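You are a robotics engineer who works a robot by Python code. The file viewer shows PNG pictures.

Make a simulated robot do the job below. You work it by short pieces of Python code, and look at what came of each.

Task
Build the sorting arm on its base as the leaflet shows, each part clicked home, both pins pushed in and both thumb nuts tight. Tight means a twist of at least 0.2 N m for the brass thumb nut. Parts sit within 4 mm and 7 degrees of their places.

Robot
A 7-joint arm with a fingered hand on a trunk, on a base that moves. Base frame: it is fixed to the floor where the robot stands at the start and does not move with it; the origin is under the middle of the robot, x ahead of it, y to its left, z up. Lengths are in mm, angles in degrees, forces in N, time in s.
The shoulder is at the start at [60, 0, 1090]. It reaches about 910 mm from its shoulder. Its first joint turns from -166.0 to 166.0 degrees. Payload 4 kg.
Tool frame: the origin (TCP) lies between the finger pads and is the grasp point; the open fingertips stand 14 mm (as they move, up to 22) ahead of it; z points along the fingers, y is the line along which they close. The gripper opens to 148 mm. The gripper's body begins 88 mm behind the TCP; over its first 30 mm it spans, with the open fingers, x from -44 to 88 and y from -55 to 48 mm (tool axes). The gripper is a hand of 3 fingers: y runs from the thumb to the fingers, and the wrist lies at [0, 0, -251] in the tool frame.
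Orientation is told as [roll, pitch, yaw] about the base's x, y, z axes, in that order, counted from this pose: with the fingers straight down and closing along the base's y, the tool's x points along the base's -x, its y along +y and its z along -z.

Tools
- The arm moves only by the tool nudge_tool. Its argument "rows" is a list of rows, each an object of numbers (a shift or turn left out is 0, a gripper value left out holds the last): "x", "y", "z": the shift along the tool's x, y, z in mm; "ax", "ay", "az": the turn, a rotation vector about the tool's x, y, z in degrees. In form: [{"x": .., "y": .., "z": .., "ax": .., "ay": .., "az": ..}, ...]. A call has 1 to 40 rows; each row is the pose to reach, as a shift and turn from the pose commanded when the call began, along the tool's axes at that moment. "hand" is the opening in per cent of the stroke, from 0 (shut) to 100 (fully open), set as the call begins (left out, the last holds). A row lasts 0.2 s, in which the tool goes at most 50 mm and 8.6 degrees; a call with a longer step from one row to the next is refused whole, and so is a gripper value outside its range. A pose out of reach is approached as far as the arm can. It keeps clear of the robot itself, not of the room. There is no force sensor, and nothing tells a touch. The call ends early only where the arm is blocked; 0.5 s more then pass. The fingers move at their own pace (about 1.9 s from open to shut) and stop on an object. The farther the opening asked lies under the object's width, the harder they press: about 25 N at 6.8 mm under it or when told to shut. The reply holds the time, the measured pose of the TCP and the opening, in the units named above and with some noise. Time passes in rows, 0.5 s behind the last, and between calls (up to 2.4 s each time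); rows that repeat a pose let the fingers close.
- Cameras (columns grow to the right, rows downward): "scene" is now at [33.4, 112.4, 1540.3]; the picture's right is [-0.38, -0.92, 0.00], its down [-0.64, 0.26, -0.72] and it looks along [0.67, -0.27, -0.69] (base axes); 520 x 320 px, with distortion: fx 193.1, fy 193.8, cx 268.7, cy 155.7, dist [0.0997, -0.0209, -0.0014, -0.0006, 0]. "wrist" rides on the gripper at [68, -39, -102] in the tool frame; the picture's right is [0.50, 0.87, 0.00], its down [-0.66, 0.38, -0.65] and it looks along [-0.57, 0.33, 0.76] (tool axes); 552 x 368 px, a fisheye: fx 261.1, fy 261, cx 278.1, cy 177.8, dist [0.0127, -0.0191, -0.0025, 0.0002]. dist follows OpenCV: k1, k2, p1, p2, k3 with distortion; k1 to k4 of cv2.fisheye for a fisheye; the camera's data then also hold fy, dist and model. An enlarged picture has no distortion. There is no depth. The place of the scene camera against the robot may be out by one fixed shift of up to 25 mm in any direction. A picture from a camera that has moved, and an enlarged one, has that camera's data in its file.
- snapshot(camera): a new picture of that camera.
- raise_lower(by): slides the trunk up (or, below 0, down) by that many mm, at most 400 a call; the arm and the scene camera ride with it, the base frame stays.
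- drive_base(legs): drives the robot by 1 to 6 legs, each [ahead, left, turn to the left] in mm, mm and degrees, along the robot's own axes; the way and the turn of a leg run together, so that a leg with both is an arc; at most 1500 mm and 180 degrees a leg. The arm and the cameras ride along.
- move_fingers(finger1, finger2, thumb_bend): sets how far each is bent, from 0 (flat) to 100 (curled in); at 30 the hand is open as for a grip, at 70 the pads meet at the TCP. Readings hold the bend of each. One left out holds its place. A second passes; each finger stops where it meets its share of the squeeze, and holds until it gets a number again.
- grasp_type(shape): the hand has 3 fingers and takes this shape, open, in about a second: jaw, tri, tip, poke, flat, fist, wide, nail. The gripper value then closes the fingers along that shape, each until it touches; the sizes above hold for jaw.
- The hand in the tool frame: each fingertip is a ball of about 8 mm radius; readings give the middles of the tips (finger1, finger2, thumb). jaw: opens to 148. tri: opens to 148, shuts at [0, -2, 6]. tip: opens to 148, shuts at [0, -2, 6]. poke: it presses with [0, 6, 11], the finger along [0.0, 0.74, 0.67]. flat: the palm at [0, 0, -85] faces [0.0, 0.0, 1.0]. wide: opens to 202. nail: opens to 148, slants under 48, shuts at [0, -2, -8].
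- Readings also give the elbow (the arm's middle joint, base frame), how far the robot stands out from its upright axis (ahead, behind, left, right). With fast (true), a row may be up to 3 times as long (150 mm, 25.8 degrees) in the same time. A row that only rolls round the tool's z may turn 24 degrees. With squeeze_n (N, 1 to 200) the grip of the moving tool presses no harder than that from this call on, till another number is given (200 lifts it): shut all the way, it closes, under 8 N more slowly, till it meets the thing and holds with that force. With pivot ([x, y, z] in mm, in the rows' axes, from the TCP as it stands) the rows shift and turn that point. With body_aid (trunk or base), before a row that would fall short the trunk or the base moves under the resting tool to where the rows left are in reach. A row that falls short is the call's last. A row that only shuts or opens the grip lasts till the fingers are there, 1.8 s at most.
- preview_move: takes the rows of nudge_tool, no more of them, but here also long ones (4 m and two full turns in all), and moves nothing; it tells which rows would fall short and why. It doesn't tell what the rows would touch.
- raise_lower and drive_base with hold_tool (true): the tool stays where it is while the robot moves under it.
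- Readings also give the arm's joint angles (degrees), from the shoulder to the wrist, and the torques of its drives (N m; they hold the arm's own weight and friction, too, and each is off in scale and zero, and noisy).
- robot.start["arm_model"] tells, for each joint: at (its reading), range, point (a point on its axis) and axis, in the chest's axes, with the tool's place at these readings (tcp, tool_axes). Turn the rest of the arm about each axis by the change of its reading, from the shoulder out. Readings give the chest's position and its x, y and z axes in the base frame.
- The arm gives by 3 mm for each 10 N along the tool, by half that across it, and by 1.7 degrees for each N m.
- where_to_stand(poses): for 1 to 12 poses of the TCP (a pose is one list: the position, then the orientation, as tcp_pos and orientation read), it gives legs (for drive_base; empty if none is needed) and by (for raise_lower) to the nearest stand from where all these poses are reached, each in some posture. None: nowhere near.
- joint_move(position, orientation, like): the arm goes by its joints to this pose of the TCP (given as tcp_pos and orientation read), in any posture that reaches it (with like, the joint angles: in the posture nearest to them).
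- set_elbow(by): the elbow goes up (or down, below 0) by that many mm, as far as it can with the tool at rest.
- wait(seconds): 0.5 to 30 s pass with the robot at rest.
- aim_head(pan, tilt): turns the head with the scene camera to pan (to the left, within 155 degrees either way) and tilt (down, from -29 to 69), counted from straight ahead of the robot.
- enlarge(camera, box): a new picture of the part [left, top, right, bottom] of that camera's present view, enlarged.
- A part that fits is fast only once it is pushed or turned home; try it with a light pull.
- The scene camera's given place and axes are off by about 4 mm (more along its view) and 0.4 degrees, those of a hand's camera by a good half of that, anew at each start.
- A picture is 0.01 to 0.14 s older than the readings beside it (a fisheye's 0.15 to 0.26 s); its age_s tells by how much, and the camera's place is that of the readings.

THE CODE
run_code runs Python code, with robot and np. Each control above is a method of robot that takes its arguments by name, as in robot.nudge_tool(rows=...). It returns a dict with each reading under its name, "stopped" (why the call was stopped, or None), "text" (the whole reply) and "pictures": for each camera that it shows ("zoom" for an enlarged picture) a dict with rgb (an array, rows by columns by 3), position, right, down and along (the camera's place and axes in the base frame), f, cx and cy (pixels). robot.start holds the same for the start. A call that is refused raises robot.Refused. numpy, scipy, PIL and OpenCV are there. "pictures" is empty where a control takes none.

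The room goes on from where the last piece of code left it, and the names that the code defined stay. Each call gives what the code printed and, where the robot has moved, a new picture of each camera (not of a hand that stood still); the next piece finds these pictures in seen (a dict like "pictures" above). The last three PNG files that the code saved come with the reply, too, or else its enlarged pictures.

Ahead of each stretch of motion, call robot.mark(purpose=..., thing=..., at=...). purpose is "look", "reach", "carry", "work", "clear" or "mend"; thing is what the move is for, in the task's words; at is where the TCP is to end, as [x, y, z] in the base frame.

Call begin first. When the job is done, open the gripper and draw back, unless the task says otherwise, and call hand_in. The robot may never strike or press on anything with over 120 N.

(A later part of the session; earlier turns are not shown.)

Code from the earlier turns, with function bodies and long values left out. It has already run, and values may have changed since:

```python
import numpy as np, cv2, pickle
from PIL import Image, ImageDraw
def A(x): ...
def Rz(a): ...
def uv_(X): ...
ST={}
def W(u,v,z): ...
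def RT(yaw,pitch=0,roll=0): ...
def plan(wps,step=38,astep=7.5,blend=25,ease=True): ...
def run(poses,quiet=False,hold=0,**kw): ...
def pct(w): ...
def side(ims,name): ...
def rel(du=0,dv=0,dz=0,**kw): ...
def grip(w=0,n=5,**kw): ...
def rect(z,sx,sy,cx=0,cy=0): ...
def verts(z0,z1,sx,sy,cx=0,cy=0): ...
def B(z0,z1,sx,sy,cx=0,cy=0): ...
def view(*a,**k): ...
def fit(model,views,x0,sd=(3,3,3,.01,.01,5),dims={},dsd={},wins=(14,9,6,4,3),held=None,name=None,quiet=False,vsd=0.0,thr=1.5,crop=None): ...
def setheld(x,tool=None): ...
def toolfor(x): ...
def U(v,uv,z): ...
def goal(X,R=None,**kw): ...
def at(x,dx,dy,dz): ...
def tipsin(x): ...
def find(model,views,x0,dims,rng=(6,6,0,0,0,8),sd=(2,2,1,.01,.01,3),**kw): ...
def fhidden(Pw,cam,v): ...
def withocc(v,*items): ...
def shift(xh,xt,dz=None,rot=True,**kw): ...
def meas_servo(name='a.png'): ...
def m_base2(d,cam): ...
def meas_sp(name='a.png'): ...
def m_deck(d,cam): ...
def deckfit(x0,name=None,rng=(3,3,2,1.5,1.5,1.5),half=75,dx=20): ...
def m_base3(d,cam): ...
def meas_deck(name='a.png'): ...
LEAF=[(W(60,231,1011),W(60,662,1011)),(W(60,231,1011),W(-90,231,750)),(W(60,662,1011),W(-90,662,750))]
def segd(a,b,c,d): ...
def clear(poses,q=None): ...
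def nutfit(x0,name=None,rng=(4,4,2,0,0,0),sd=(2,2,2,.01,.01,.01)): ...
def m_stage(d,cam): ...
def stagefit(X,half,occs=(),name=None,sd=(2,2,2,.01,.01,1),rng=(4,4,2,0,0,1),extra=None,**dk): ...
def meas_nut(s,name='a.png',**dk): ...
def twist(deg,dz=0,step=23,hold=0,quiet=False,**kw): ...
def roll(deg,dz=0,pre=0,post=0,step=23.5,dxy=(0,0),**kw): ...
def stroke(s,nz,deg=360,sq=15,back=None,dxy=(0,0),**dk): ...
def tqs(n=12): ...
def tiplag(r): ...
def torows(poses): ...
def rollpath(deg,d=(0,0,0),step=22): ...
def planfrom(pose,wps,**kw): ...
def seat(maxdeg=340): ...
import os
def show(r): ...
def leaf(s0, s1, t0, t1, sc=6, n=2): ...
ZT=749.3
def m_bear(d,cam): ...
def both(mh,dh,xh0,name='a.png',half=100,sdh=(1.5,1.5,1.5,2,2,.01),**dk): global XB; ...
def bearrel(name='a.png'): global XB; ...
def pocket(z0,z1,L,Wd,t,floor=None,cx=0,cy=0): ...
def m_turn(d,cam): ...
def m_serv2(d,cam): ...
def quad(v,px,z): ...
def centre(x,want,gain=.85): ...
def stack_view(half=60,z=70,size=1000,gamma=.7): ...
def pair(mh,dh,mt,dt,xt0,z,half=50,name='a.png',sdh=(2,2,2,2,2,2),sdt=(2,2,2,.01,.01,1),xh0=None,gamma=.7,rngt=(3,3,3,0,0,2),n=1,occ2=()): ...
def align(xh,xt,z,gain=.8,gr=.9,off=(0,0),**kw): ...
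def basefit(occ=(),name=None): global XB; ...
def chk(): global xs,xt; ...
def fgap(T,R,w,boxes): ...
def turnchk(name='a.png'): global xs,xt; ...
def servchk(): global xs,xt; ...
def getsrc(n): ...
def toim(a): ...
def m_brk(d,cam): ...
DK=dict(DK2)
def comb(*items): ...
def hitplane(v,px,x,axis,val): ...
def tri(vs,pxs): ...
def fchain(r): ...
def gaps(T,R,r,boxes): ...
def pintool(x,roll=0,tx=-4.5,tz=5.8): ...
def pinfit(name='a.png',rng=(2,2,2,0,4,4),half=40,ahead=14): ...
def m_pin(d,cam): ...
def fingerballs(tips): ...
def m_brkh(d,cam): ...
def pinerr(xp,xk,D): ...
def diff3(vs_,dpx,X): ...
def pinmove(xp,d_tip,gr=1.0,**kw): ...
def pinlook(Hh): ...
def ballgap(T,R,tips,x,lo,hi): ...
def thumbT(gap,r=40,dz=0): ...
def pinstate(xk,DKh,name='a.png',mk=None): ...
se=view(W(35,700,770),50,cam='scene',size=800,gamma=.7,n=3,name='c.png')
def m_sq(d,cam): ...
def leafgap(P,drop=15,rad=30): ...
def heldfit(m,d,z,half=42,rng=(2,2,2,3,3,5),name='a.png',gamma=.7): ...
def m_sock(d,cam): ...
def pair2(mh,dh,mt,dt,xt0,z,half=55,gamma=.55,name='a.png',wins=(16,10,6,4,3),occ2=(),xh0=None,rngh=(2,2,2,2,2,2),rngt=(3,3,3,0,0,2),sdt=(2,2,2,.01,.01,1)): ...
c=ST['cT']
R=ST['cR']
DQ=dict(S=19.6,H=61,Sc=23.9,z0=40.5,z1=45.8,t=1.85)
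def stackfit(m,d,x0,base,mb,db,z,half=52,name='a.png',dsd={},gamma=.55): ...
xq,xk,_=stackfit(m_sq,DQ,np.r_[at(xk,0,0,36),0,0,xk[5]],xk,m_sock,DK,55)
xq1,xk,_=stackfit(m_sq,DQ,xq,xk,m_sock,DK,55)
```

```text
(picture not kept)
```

```python
xq=xq1.copy()
def m_teal(d,cam):
    L,Wd,H,t,z0,z1,S=[d[k] for k in('L','W','H','t','z0','z1','S')]
    E=rect(H,L,Wd)+rect(H,L-2*t,Wd-2*t)+rect(z0,L,Wd)+rect(z1,L,Wd)+verts(z0,H,L,Wd)+rect(z1,L-2*t-3,Wd-2*t-3)+rect(0,S,S)+verts(0,z0,S,S)
    occ=[B(z1,H,L,t,0,s*(Wd-t)/2) for s in(-1,1)]+[B(z1,H,t,Wd,s*(L-t)/2,0) for s in(-1,1)]+[B(z0,z1,L,Wd),B(0,z0,S,S)]
    return E,occ
DL=dict(L=42.5,W=30.3,H=32,t=1.7,z0=14,z1=18,S=26.4)
print(quad(se,[(248,283),(470,240),(503,552),(272,597)],ZT+32))
q0=quad(se,[(248,283),(470,240),(503,552),(272,597)],ZT+32)
xl,DL1=find(m_teal,[se],[q0[0],q0[1],ZT,0,0,(q0[5]+45)%90-45],DL,rng=(2,2,0,0,0,2),sd=(3,3,.01,.01,.01,3),dsd=dict(L=1,W=1,H=1,z0=2,z1=2),name='a.png')
for rl in (0,-6,-9,-12):
    R=RT(270+xl[5],roll=rl);T=W(*at(xl,-2.8,0,31));print(rl,uv_(T-R[:,2]*250),end=' ');clear(plan([(W(0,500,1100),RT(275)),(T-R[:,2]*300,R),(T-R[:,2]*100,R),(T,R)])[-8:],q=A([-30,45,0,90,0,45,30.]))
```

```text
[ 28.38 699.74 781.3 ] 29.609952773499035 42.19199822156755 -86.998026148956
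[ 28.38 699.74 749.3    0.     0.   -87.  ]
[ 28.38 699.74 781.3 ] 29.609952773499035 42.19199822156755 -86.998026148956
fit [ 28.41 700.05 749.3    0.    -0.     3.23] +- [1.43 1.4  0.01 0.01 0.01 0.23] {'L': 42.01, 'W': 29.95, 'H': 32.41, 'z0': 13.4, 'z1': 17.38} n [178] rms 0.66 voff [ 0.01  0.03 -0.04]
0 [  25.62  699.9  1030.3 ] gaps {'fore': 5, 'upper': 250, 'hand': -12, 'fing': -27, 'cam': 94} q end [-53.  60.   2.  90.  -3.  31.  54.]
-6 [  25.62  726.03 1028.93] gaps {'fore': 25, 'upper': 245, 'hand': 5, 'fing': -10, 'cam': 105} q end [-56.  62.   0.  83.  -5.  39.  57.]
-9 [  25.62  739.   1027.22] gaps {'fore': 34, 'upper': 241, 'hand': 12, 'fing': -3, 'cam': 110} q end [-58.  64.  -1.  80.  -6.  44.  58.]
-12 [  25.62  751.87 1024.84] gaps {'fore': 43, 'upper': 235, 'hand': 18, 'fing': 3, 'cam': 115} q end [-59.  66.  -2.  77.  -6.  48.  59.]
at 520 s; pictures: a.png
```

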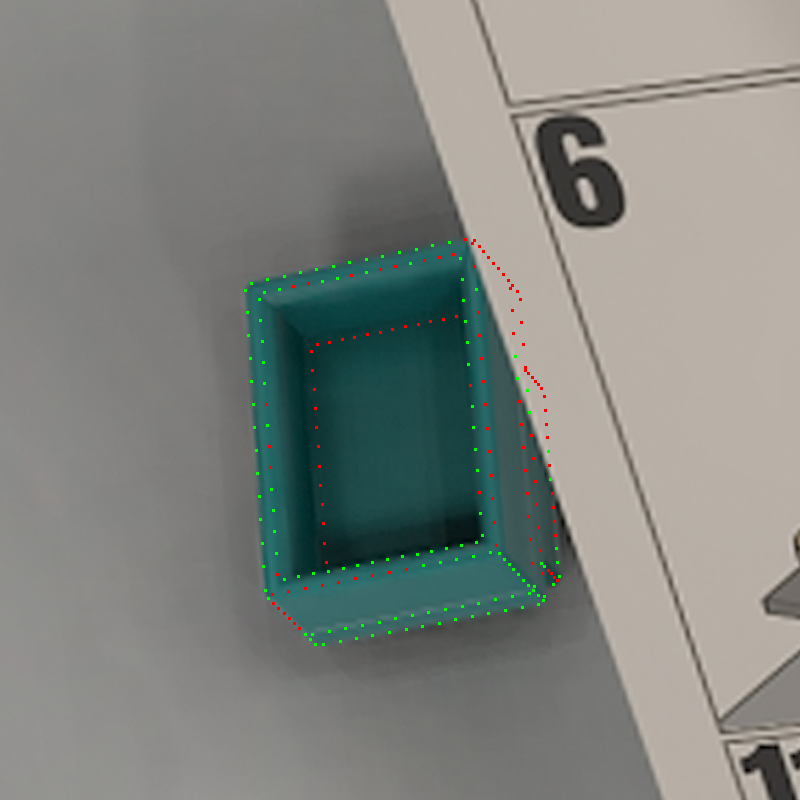

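```python
s1=view(W(60,662,1011),40,cam='scene',size=600,gamma=.8,n=2,name='b.png')
s2=view(W(-90,662,752),50,cam='scene',size=600,gamma=.8,n=2,name='c.png')
s3=view(W(120,700,765),70,cam='scene',size=600,gamma=.8,n=2,name='d.png')
side([Image.open(n) for n in('b.png','c.png','d.png')],'a.png');[os.remove(n) for n in('b.png','c.png','d.png')]
```

```text
at 520 s; pictures: a.png
```

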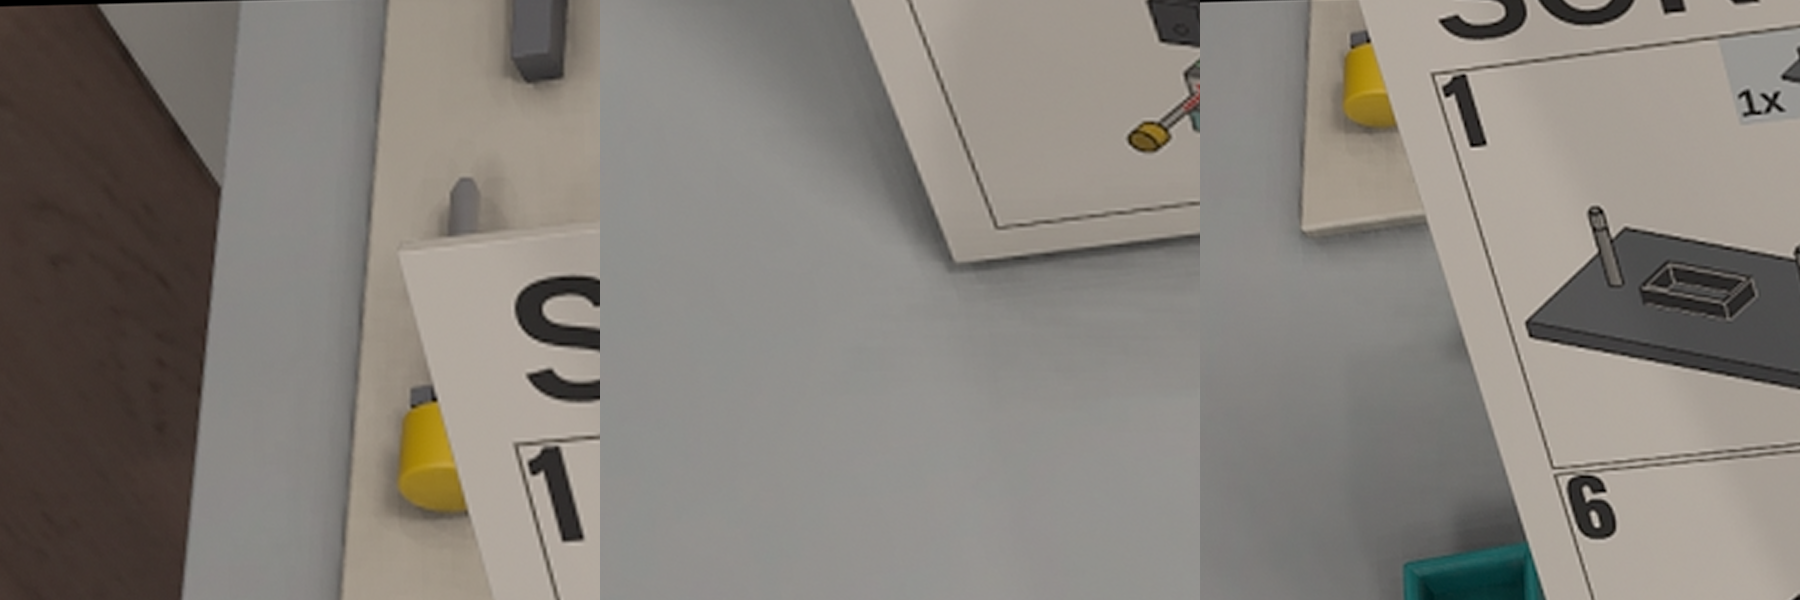

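```python
for zz in (1000,1011,1020): print(U(s1,(400,248),zz))
print(U(s2,(355,263),752))
a=U(s1,(400,248),1011);b_=U(s2,(355,263),752)
LEAF[0]=(LEAF[0][0],W(*a));LEAF[2]=(W(*a),W(*b_))
for rl in (-6,-9):
    R=RT(270+xl[5],roll=rl);T=W(*at(xl,-2.8,0,31))
    c=ST['cT'];wps=[(c+[0,0,35],ST['cR']),(W(0,130,1060),RT(268)),(W(25,400,1078),RT(272)),(W(15,660,1068),RT(273,roll=rl/2)),(T-R[:,2]*215+W(0,22,0)-W(0,0,0),R),(T-R[:,2]*100+W(0,8,0)-W(0,0,0),R),(T-R[:,2]*40,R)]
    P=plan(wps,step=45,blend=40);clear(P);print(leafgap(P));clear(plan(wps+[(T,R)],step=45,blend=40)[-3:],q=A([-56,62,0,83,-5,39,57.]))
    g=min(min(segd(p,p+[0,0,.1],*L) for L in LEAF)-b[3] for T_,R_ in P[8:]+[(T,R)] for b in fchain(34)[::2] for p in [T_+R_@b[:3]]);print('finger gap',round(g))
```

```text
[  73.39  652.43 1000.  ]
[  66.04  648.17 1011.  ]
[  60.03  644.68 1020.  ]
[-85.19 651.94 752.  ]
gaps {'fore': 58, 'upper': 240, 'hand': 16, 'fing': 1, 'cam': 126} q end [-44.  59.  20.  85. -29.  46.  73.]
31
gaps {'fore': 39, 'upper': 247, 'hand': 16, 'fing': 2, 'cam': 117} q end [-56.  62.  -0.  83.  -5.  39.  57.]
finger gap 27
gaps {'fore': 68, 'upper': 235, 'hand': 23, 'fing': 7, 'cam': 132} q end [-45.  61.  20.  81. -29.  51.  73.]
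33
gaps {'fore': 48, 'upper': 243, 'hand': 22, 'fing': 8, 'cam': 122} q end [-58.  64.  -1.  80.  -6.  44.  58.]
finger gap 32
at 520 s; pictures: none, as the robot has not moved
```

```python
robot.mark(purpose='clear',thing='grey tube',at=list(ST['T']+[0,0,35]))
c=ST['cT'].copy()
run([(c+[0,0,-3],ST['cR'])],quiet=True)
run([(c+[0,0,-3],ST['cR'])]*3,hand=pct(52))
print(ST['r']['fingertips'])
vq=view(W(*at(xk,0,0,60)),52,size=1000,gamma=.55,n=2)
xk,_=find(m_sock,[withocc(vq,(xq,m_sq,DQ))],xk,DK,rng=(2,2,2,0,0,2),sd=(2,2,2,.01,.01,1))
xq,DQ1=find(m_sq,[withocc(vq,(xk,m_sock,DK))],np.r_[at(xk,0,0,35.5),0,0,xk[5]],DQ,rng=(.3,.3,0,0,0,1),sd=(.3,.3,.01,.3,.3,1),dsd=dict(S=.5,H=2,Sc=.5,z0=2,z1=2,t=.3),name='b.png')
rl=-7;R=RT(270+xl[5],roll=rl);T=W(*at(xl,-2.8,0,31))
robot.mark(purpose='reach',thing='teal holder',at=list(T))
c=ST['cT'];wps=[(c+[0,0,35],ST['cR']),(W(0,130,1060),RT(268)),(W(25,400,1078),RT(272)),(W(15,660,1068),RT(273,roll=rl/2)),(T-R[:,2]*215+W(0,22,0)-W(0,0,0),R),(T-R[:,2]*100+W(0,8,0)-W(0,0,0),R),(T-R[:,2]*40,R)]
run(plan(wps,step=45,blend=40),hold=2)
vl=view(W(*at(xl,0,0,20)),42,size=1000,gamma=.6,n=1)
xl,DL2=find(m_teal,[vl],xl,DL1,rng=(4,4,2,0,0,2),sd=(3,3,1.5,.01,.01,3),dsd=dict(L=.3,W=.3,H=1,z0=1,z1=1,t=.3,S=.3),name='c.png')
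side([Image.open('b.png').resize((900,900)),Image.open('c.png').resize((900,900))],'a.png');os.remove('b.png');os.remove('c.png')
```

```text
t522 uvz [-19.37 -11.28 931.93] rpy [  6.85  -1.11 -99.14] err [0.37 0.83 0.5 ] [-0.01 -0.33  0.09] w 53.3 q [ 44  25 -10 125  19  26 -61] elb [-150  166 1444] chest z 1152.3
[[28.2, 17.3, 6.0], [-29.0, 17.8, 5.7], [1.0, -33.7, 6.2]]
fit [-15.7  -12.48 840.76   0.    -0.    -8.4 ] +- [0.09 0.14 0.32 0.01 0.01 0.14] {} n [252] rms 0.84
fit [-15.57 -12.78 876.26   0.05   0.25  -8.29] +- [0.17 0.25 0.01 0.23 0.16 0.21] {'S': 19.24, 'H': 60.12, 'Sc': 23.42, 'z0': 39.53, 'z1': 44.96, 't': 1.24} n [235] rms 0.67
t528 uvz [ 27.24 704.81 817.57] rpy [ -0.28  -6.8  -86.81] err [ 1.62  0.04 -2.44] [ 0.2  -0.1  -0.05] w 52.9 q [-43  60  21  84 -30  48  74] elb [ -51  507 1291] chest z 1150.0
fit [ 28.13 700.95 748.94   0.    -0.     3.4 ] +- [0.22 0.39 0.78 0.01 0.01 0.12] {'L': 42.28, 'W': 29.84, 'H': 31.78, 'z0': 13.39, 'z1': 17.77, 't': 1.64, 'S': 26.33} n [202] rms 0.62
at 528 s; pictures: scene, wrist, a.png
```

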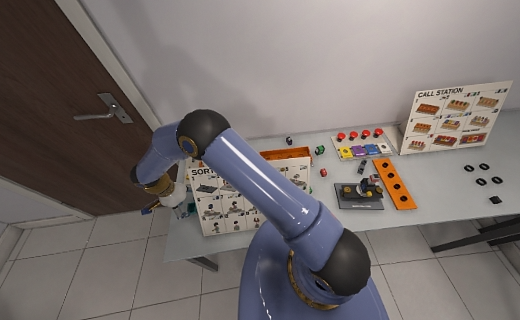

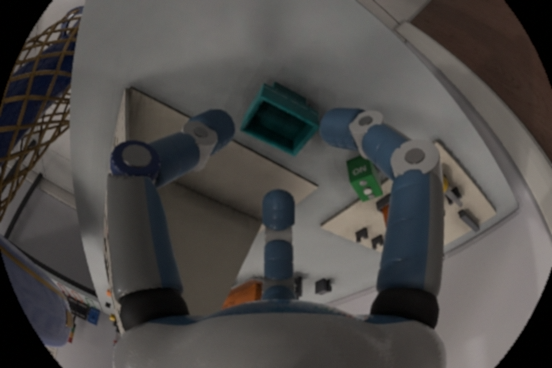

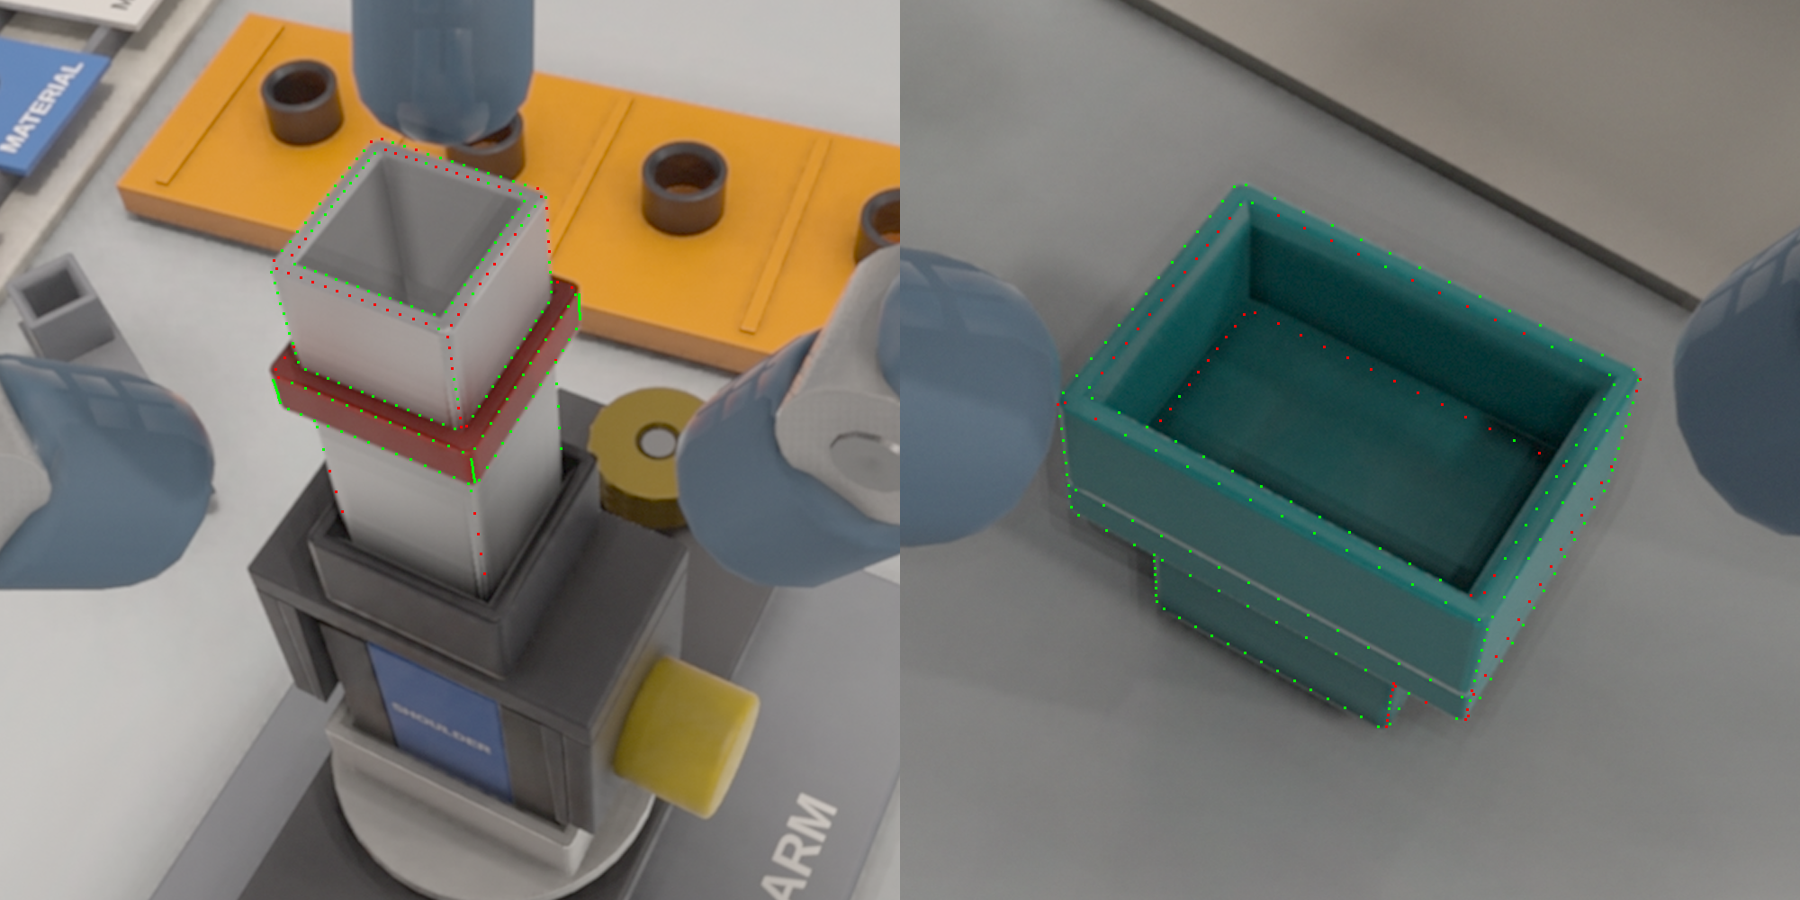

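```python
DQ=dict(DQ1);DL=dict(DL2)
goal(at(xl,-2.8,0.7,30.8),step=20,hold=2)
vl=view(W(*at(xl,0,0,20)),42,size=1000,gamma=.6,n=1)
xl,DL2=find(m_teal,[vl],xl,DL,rng=(3,3,3,0,0,2),sd=(3,3,3,.01,.01,3),dsd=dict(W=.3,H=1,z0=1,z1=1,t=.3,S=.3),name='a.png')
print(tipsin(xl));centre(xl,(-2.8,.7,30.5))
```

```text
t529 uvz [ 24.2  703.25 781.35] rpy [ -0.4   -6.85 -86.78] err [ 0.53  1.81 -0.82] [ 0.14  0.01 -0.04] w 52.9 q [-44  64  19  83 -31  44  74] elb [ -49  516 1267] chest z 1150.1
fit [ 26.85 700.74 749.16   0.    -0.     3.41] +- [0.09 0.16 0.29 0.01 0.01 0.12] {'W': 29.77, 'H': 31.6, 'z0': 13.18, 'z1': 17.78, 't': 1.41, 'S': 26.42} n [216] rms 0.6
[[ 15.16  30.36  22.59]
 [ 14.87 -28.23  30.33]
 [-36.23   3.06  26.15]]
tcp in part [-2.49  2.67 32.19]
at 529 s; pictures: scene, wrist, a.png
```

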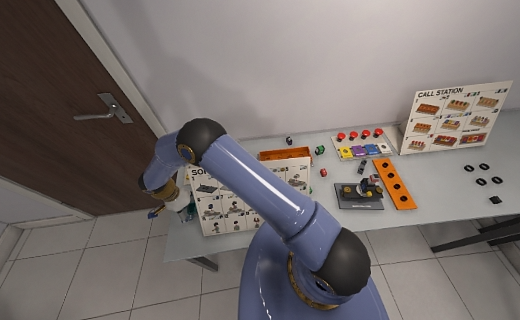

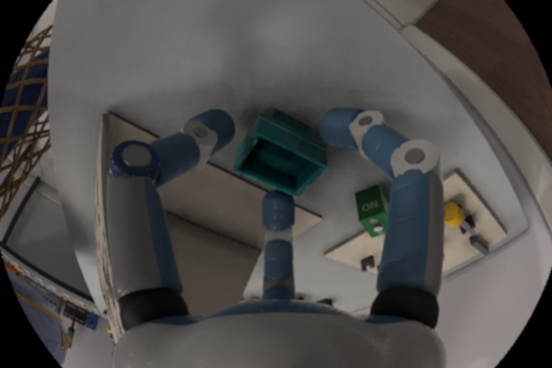

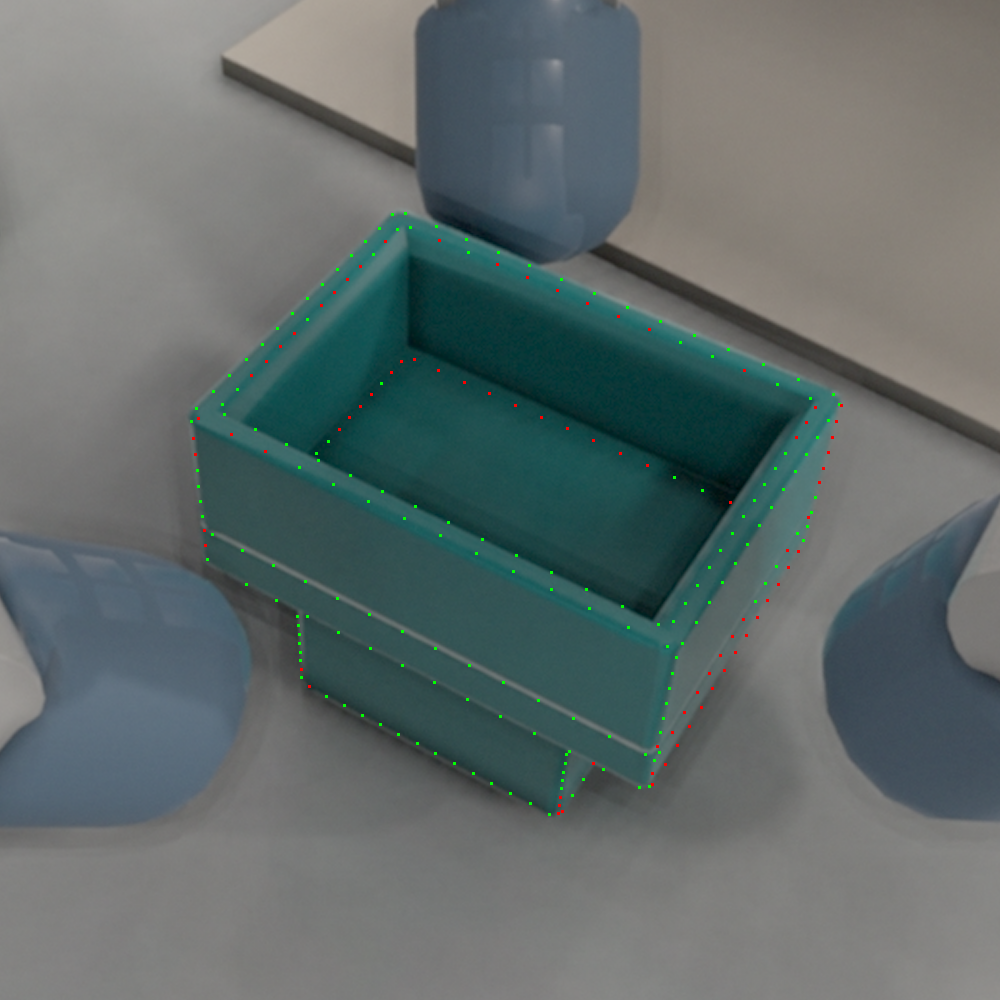

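```python
DL=dict(DL2)
d=centre(xl,(-2.8,.7,29.5),gain=.8)
rel(*d)
grip(25,n=5,squeeze_n=12)
setheld(xl)
xl1=heldfit(m_teal,DL,20,rng=(2,2,3,5,4,4),gamma=.6)
```

```text
tcp in part [-2.49  2.67 32.19]
t529 uvz [ 24.82 700.6  778.16] rpy [ -0.36  -6.91 -86.78] err [ 1.31  0.74 -1.33] [ 0.08 -0.03 -0.03] w 52.9 q [-44  64  19  83 -31  44  75] elb [ -46  518 1264] chest z 1150.0
t531 uvz [ 24.81 700.86 778.32] rpy [ -0.36  -6.87 -86.78] err [ 1.3   1.   -1.17] [ 0.12 -0.03 -0.03] w 35.8 q [-44  64  19  83 -31  44  75] elb [ -46  518 1264] chest z 1150.0
   tips [[20.8, 11.2, 5.4], [-21.4, 12.1, 4.5], [-0.2, -22.6, 5.4]] [62.0, 62.0, 61.0]
held [ 3.26  2.2  28.96]
fit [ 28.31 698.21 749.76  -3.61   1.98   1.91] +- [0.17 0.22 0.18 0.23 0.23 0.21] {} n [162] rms 0.7
[[6.5, 21.7, 22.3], [8.2, -20.4, 25.7], [-26.9, 0.0, 22.4]] [[20.8, 11.2, 5.4], [-21.4, 12.1, 4.5], [-0.2, -22.6, 5.4]]
held [ 0.6   3.52 28.67]
at 531 s; pictures: scene, wrist, a.png
```

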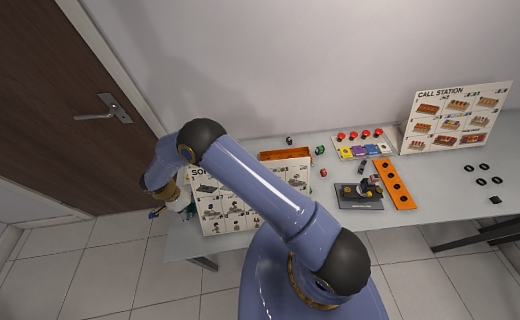

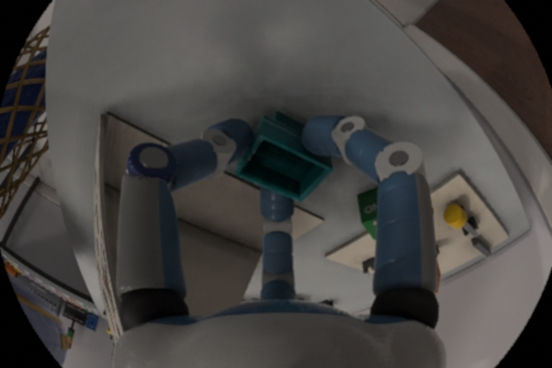

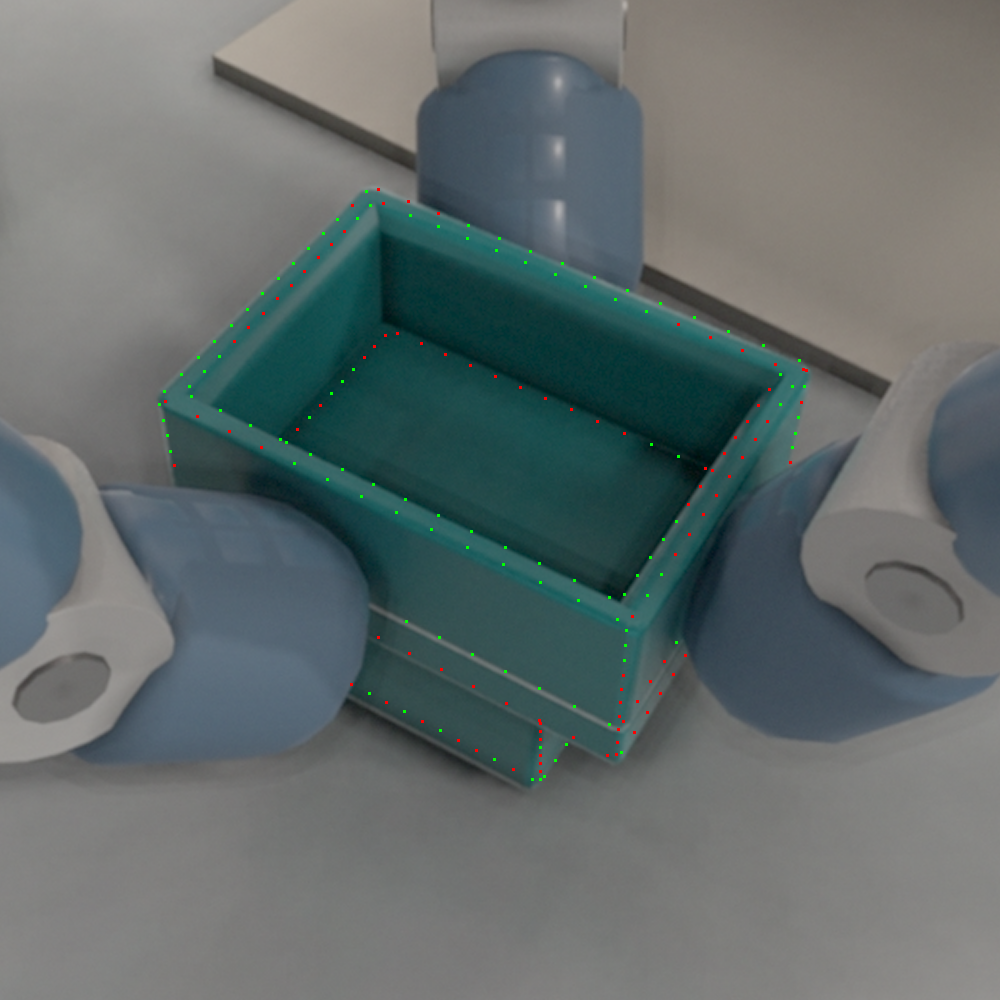

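```python
T,R=toolfor(np.r_[at(xq,0,0,60.1+7),0,0,xq[5]]);print(uv_(T))
robot.mark(purpose='carry',thing='teal holder',at=list(T-[0,0,20]))
c=ST['cT'];Rc=ST['cR'];dv=W(0,1,0)-W(0,0,0)
wps=[(c-Rc[:,2]*100+dv*8,Rc),(c-Rc[:,2]*225+dv*22,Rc),(W(10,660,1085),RT(273,roll=-3)),(W(20,400,1090),RT(270)),(W(5,150,1080),R),(T+[0,0,40],R),(T,R)]
P=plan(wps,step=45,blend=40);clear(P);print(leafgap(P,32,25))
run(P,hold=2)
m_kq=comb((m_sock,DK,(0,0,-35.5)),(m_sq,DQ,(0,0,0)))
xl,xq=pair2(m_teal,DL,m_kq,{},xq,50,half=68,rngh=(2,2,2,4,4,3))
print(tipsin(xl))
```

```text
[-19.83 -11.16 971.89]
gaps {'fore': 49, 'upper': 226, 'hand': 19, 'fing': 5, 'cam': 124} q end [ 35.  20. -17. 123.   8.  34. -50.]
38
t537 uvz [-17.43  -8.3  971.61] rpy [  1.74  -3.21 -96.91] err [ 2.4   2.86 -0.28] [0.17 0.06 0.32] w 35.0 q [ 35  21 -16 122   8  35 -50] elb [-151  196 1454] chest z 1153.2
fit [-11.51  -8.96 943.89   1.21   1.9   -8.29] +- [0.17 0.21 0.22 0.22 0.28 0.27] {} n [168] rms 0.76
fit [-15.6  -10.72 874.75   0.05   0.25  -8.38] +- [0.08 0.16 0.37 0.01 0.01 0.19] {} n [420] rms 0.76
held-target [ 3.79  2.34 69.14] rot [1.16 1.65 0.09] J [-0.56, -12.46, -0.45, -4.26, -0.07, -0.17, 0.07]
held [ 1.61  5.11 27.83]
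[[  4.45  20.49  21.17]
 [  6.57 -19.78  25.21]
 [-27.45  -0.86  22.65]]
at 537 s; pictures: scene, wrist, a.png
```

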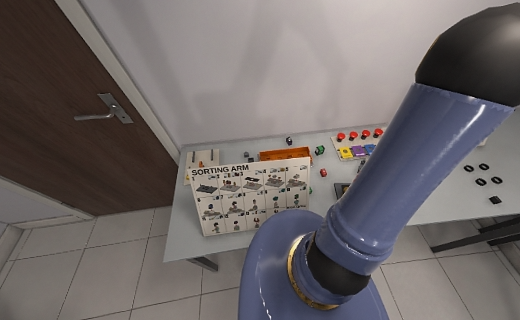

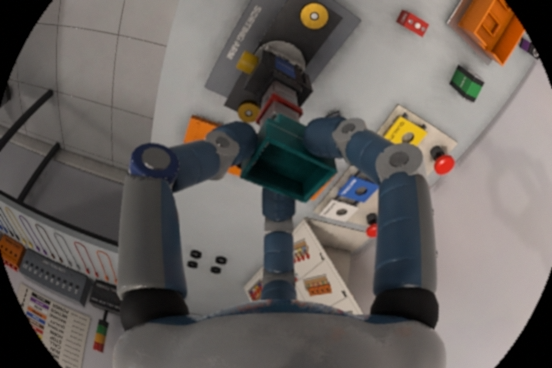

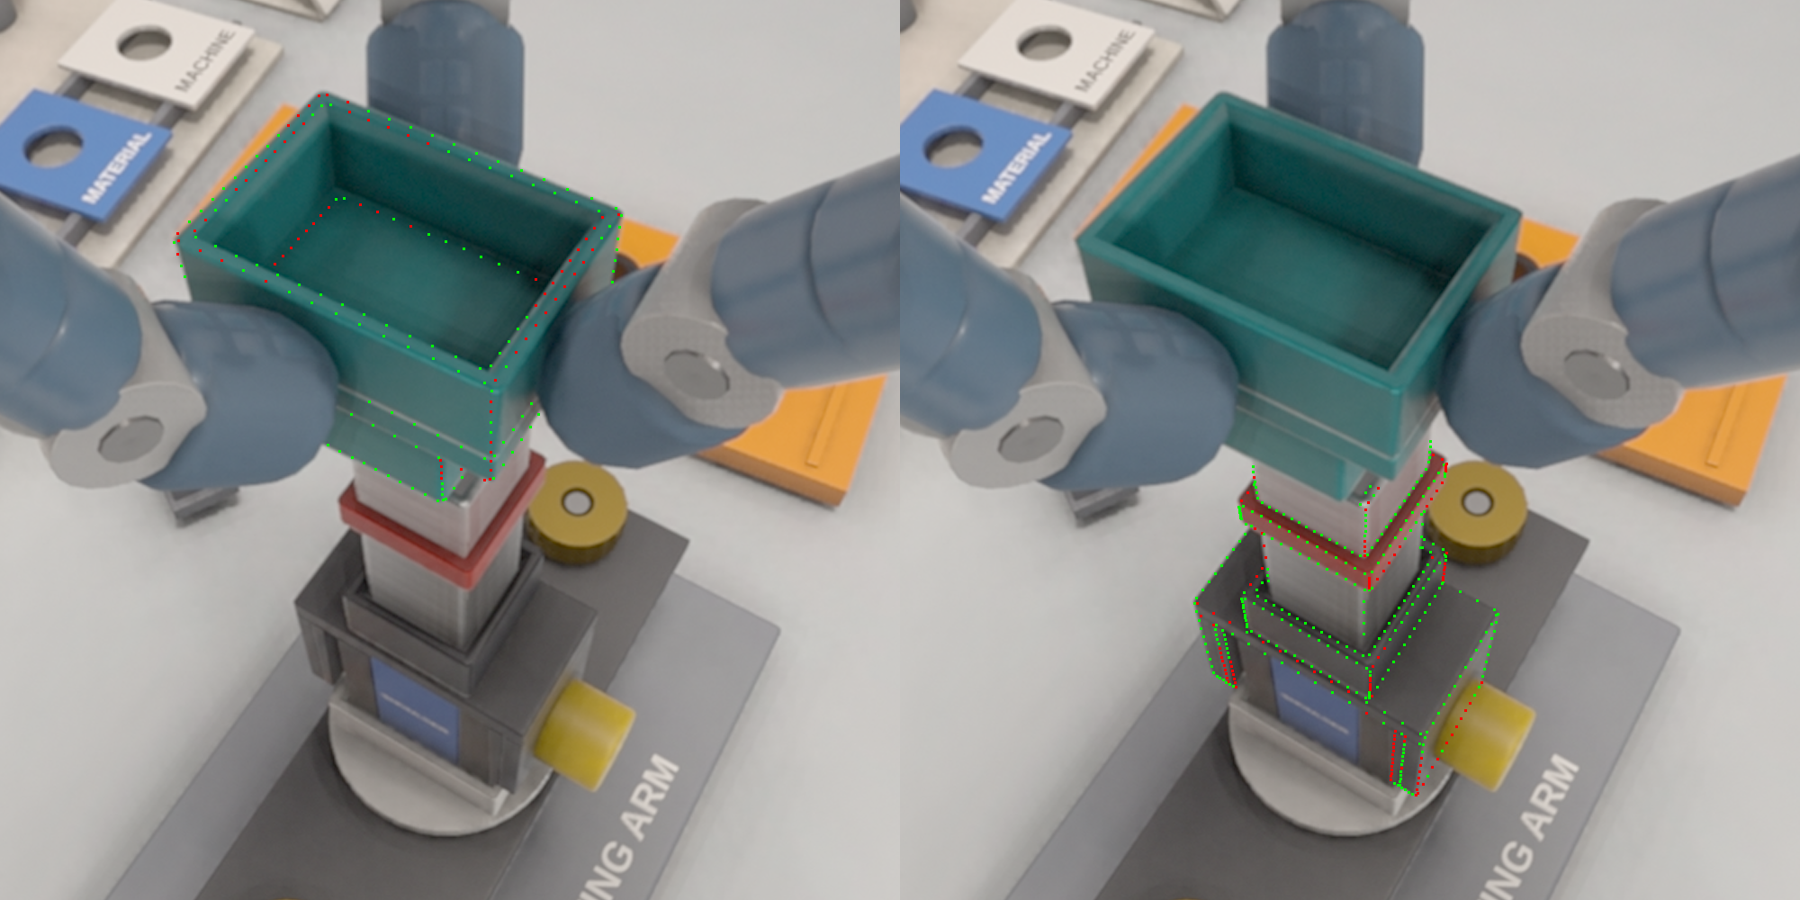

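```python
xq[3:5]=0
align(xl,xq,62.6,gain=.85,gr=.9,astep=2)
xl,xq=pair2(m_teal,DL,m_kq,{},xq,50,half=66,rngh=(2,2,2,2,2,2))
print(tipsin(xl))
```

```text
t538 uvz [-22.33 -10.17 965.33] rpy [  3.78  -4.03 -97.5 ] err [1.81 1.96 0.19] [ 0.19 -0.14 -0.08] w 34.7 q [ 37  20 -15 125  10  30 -52] elb [-157  191 1457] chest z 1153.2
fit [-14.74 -11.53 937.97  -0.53  -2.63  -7.13] +- [0.21 0.2  0.22 0.2  0.29 0.22] {} n [176] rms 0.7
fit [-15.56 -10.98 877.24   0.    -0.    -8.59] +- [0.1  0.17 0.37 0.01 0.01 0.18] {} n [366] rms 0.8
held-target [ 0.89 -0.43 60.73] rot [-0.53 -2.63  1.46] J [-0.23, -11.97, -0.31, -4.18, -0.02, -0.03, -0.02]
held [ 1.56  5.88 27.76]
[[  5.25  20.28  20.95]
 [  6.41 -20.07  24.69]
 [-27.14  -0.18  23.82]]
at 538 s; pictures: scene, wrist, a.png
```

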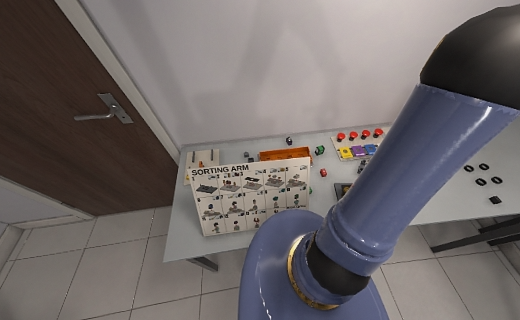

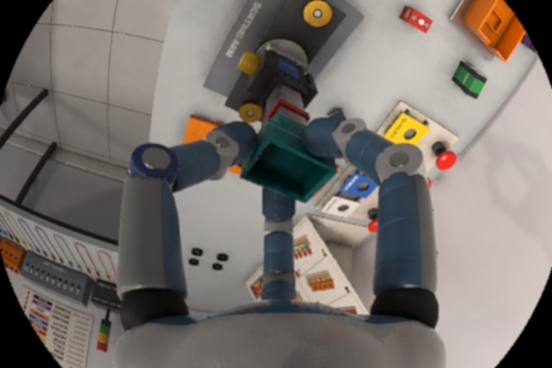

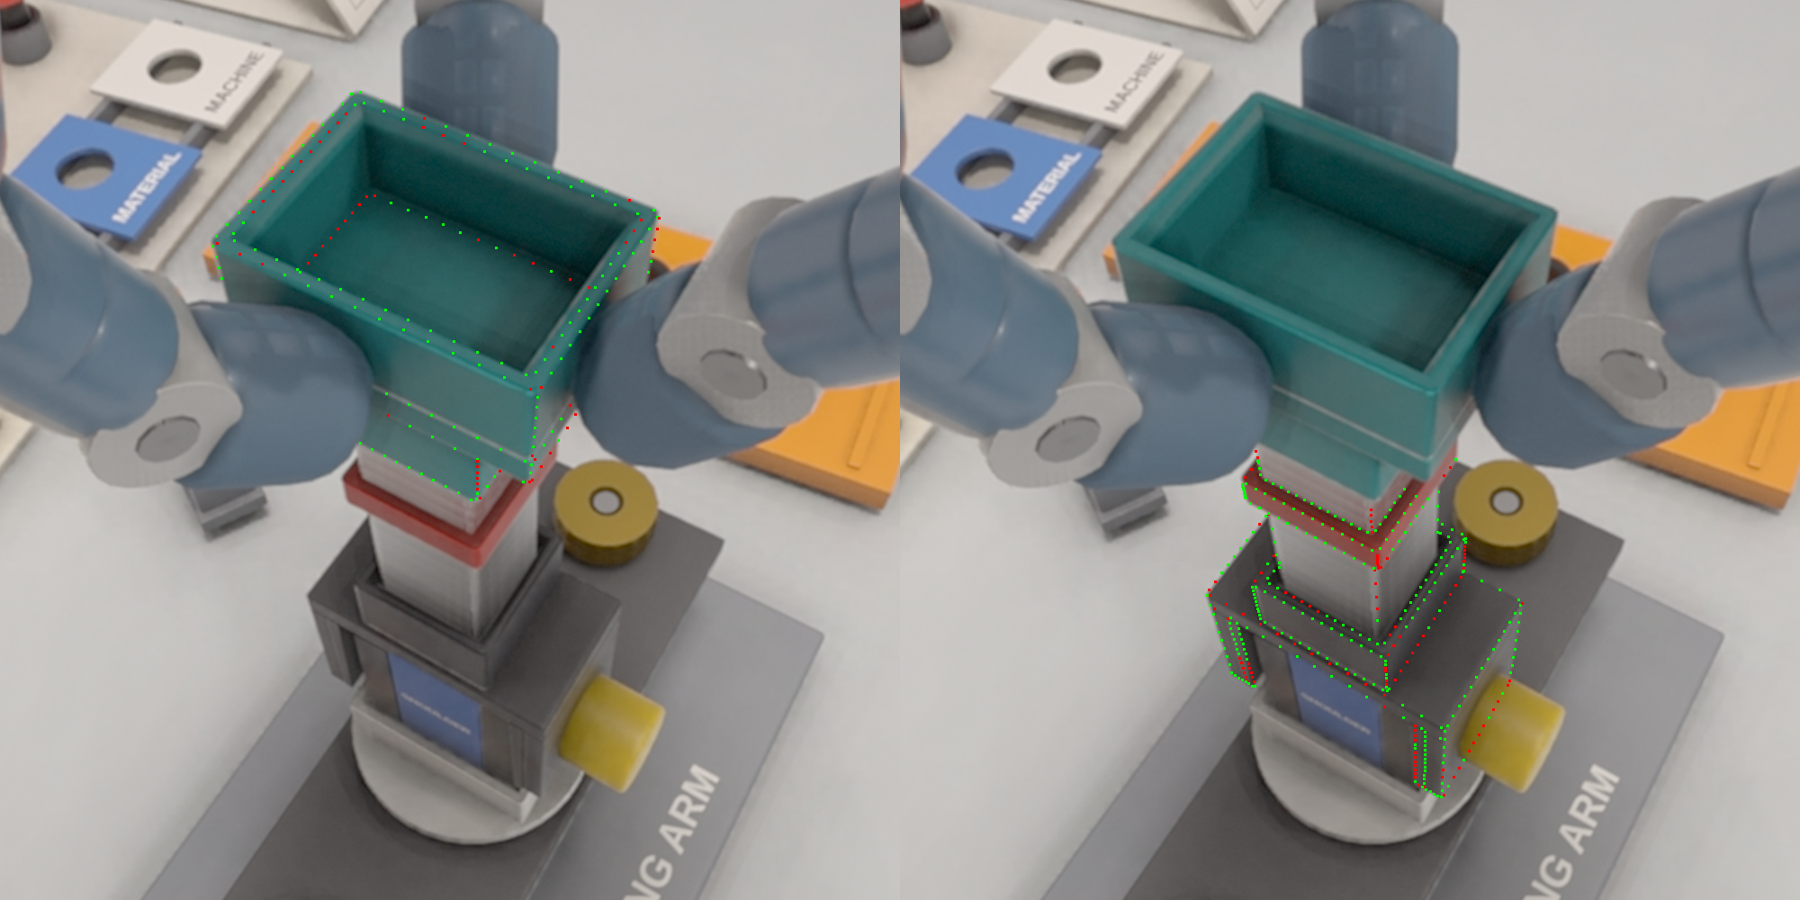

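```python
def m_teal(d,cam):
    L,Wd,H,t,z0,z1,S=[d[k] for k in('L','W','H','t','z0','z1','S')]
    E=rect(H-.1,L-.2,Wd-.2)+rect(z0,L,Wd)+rect(z1,L,Wd)+verts(z0,H,L-.3,Wd-.3)+rect(z1,L-2*d['tw'],Wd-2*d['tw'])+verts(z1,H-3,L-2*d['tw'],Wd-2*d['tw'])+rect(0,S,S)+verts(0,z0,S-.3,S-.3)
    t=d['tw']-.1
    occ=[B(z1,H-.2,L-.4,t-.2,0,s*(Wd-t)/2) for s in(-1,1)]+[B(z1,H-.2,t-.2,Wd-.4,s*(L-t)/2,0) for s in(-1,1)]+[B(z0,z1,L-.4,Wd-.4),B(0,z0,S-.4,S-.4)]
    return E,occ
DL['tw']=3.0
xx,DL3=fit(m_teal,[vl],[26.85,700.74,749.16,0,0,3.41],sd=(3,3,3,.01,.01,3),dims=DL,dsd=dict(W=.3,H=1,z0=1,z1=1,tw=.5,S=.3),wins=(9,6,4,3),name='b.png')
vz=view(W(*at(xl,0,0,15)),32,size=1000,gamma=.55,n=3)
for p0 in (-2.6,0.2):
    x0=xl.copy();x0[4]=p0;x0[0]+=(-2.6-p0)*.5
    x1,_=fit(m_teal,[vz],x0,sd=(3,3,3,4,4,4),dims=DL3,wins=(24,16,10,6,4,3),name='c.png')
side([Image.open('b.png').resize((900,900)),Image.open('c.png').resize((900,900))],'a.png');os.remove('b.png');os.remove('c.png')
```

```text
fit [ 26.56 701.23 750.16   0.    -0.     3.45] +- [0.08 0.15 0.28 0.01 0.01 0.13] {'W': 29.76, 'H': 31.28, 'z0': 12.99, 'z1': 17.57, 'tw': 3.27, 'S': 26.55} n [172] rms 0.48
fit [-14.82 -10.97 939.07  -0.46  -2.83  -7.18] +- [0.11 0.11 0.13 0.17 0.18 0.15] {} n [127] rms 0.62
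fit [-15.16 -10.75 939.37  -0.48  -2.42  -7.14] +- [0.13 0.12 0.14 0.17 0.19 0.15] {} n [122] rms 0.71
at 538 s; pictures: a.png
```

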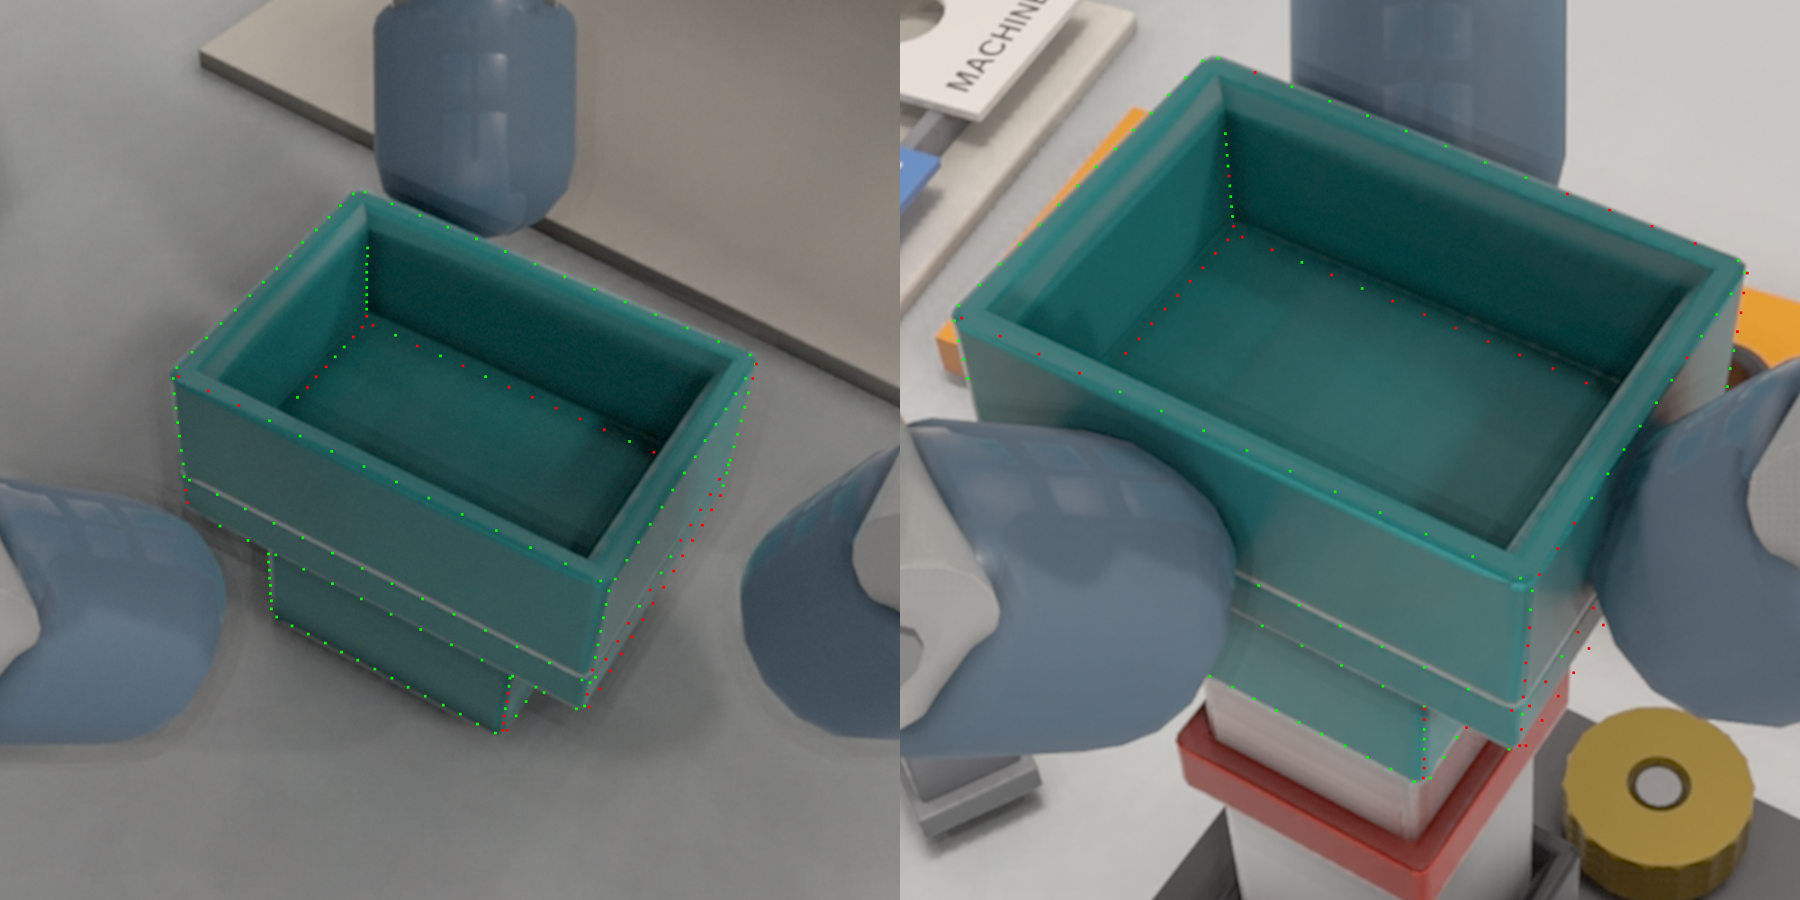

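```python
xl=A([-14.85,-11.0,939.0,-.47,-2.7,-7.15]);DL=dict(DL3)
align(xl,xq,61.3,gain=.8,gr=.95,astep=2,hold=0)
c=ST['cT'];R=ST['cR']
run([(c+[0,0,-dz],R) for dz in (1.5,3.2,5)],hold=2)
xl,xq=pair2(m_teal,DL,m_kq,{},xq,48,half=64,rngh=(2,2,2,2,2,2))
```

```text
t539 uvz [-21.9  -11.58 964.92] rpy [  1.38  -4.12 -98.79] err [ 1.6   0.59 -0.07] [-0.05 -0.32 -0.18] w 34.7 q [ 35  22 -17 123   7  33 -48] elb [-145  190 1452] chest z 1153.2
t540 uvz [-22.21 -10.46 962.34] rpy [  1.59  -4.1  -98.84] err [1.29 1.71 2.34] [-0.06 -0.53 -0.22] w 34.9 q [ 35  22 -17 123   8  32 -48] elb [-146  189 1451] chest z 1153.2
fit [-15.52 -11.43 936.46  -1.14  -2.91  -8.57] +- [0.17 0.21 0.24 0.29 0.26 0.2 ] {} n [136] rms 0.73
fit [-14.27 -11.21 878.1    0.    -0.    -8.66] +- [0.09 0.17 0.38 0.01 0.01 0.18] {} n [337] rms 0.83
held-target [-1.2  -0.4  58.36] rot [-1.14 -2.91  0.09] J [-0.08, -10.62, -0.19, -3.27, 0.02, -0.26, 0.0]
held [ 1.91  6.04 25.98]
at 540 s; pictures: scene, wrist, a.png
```

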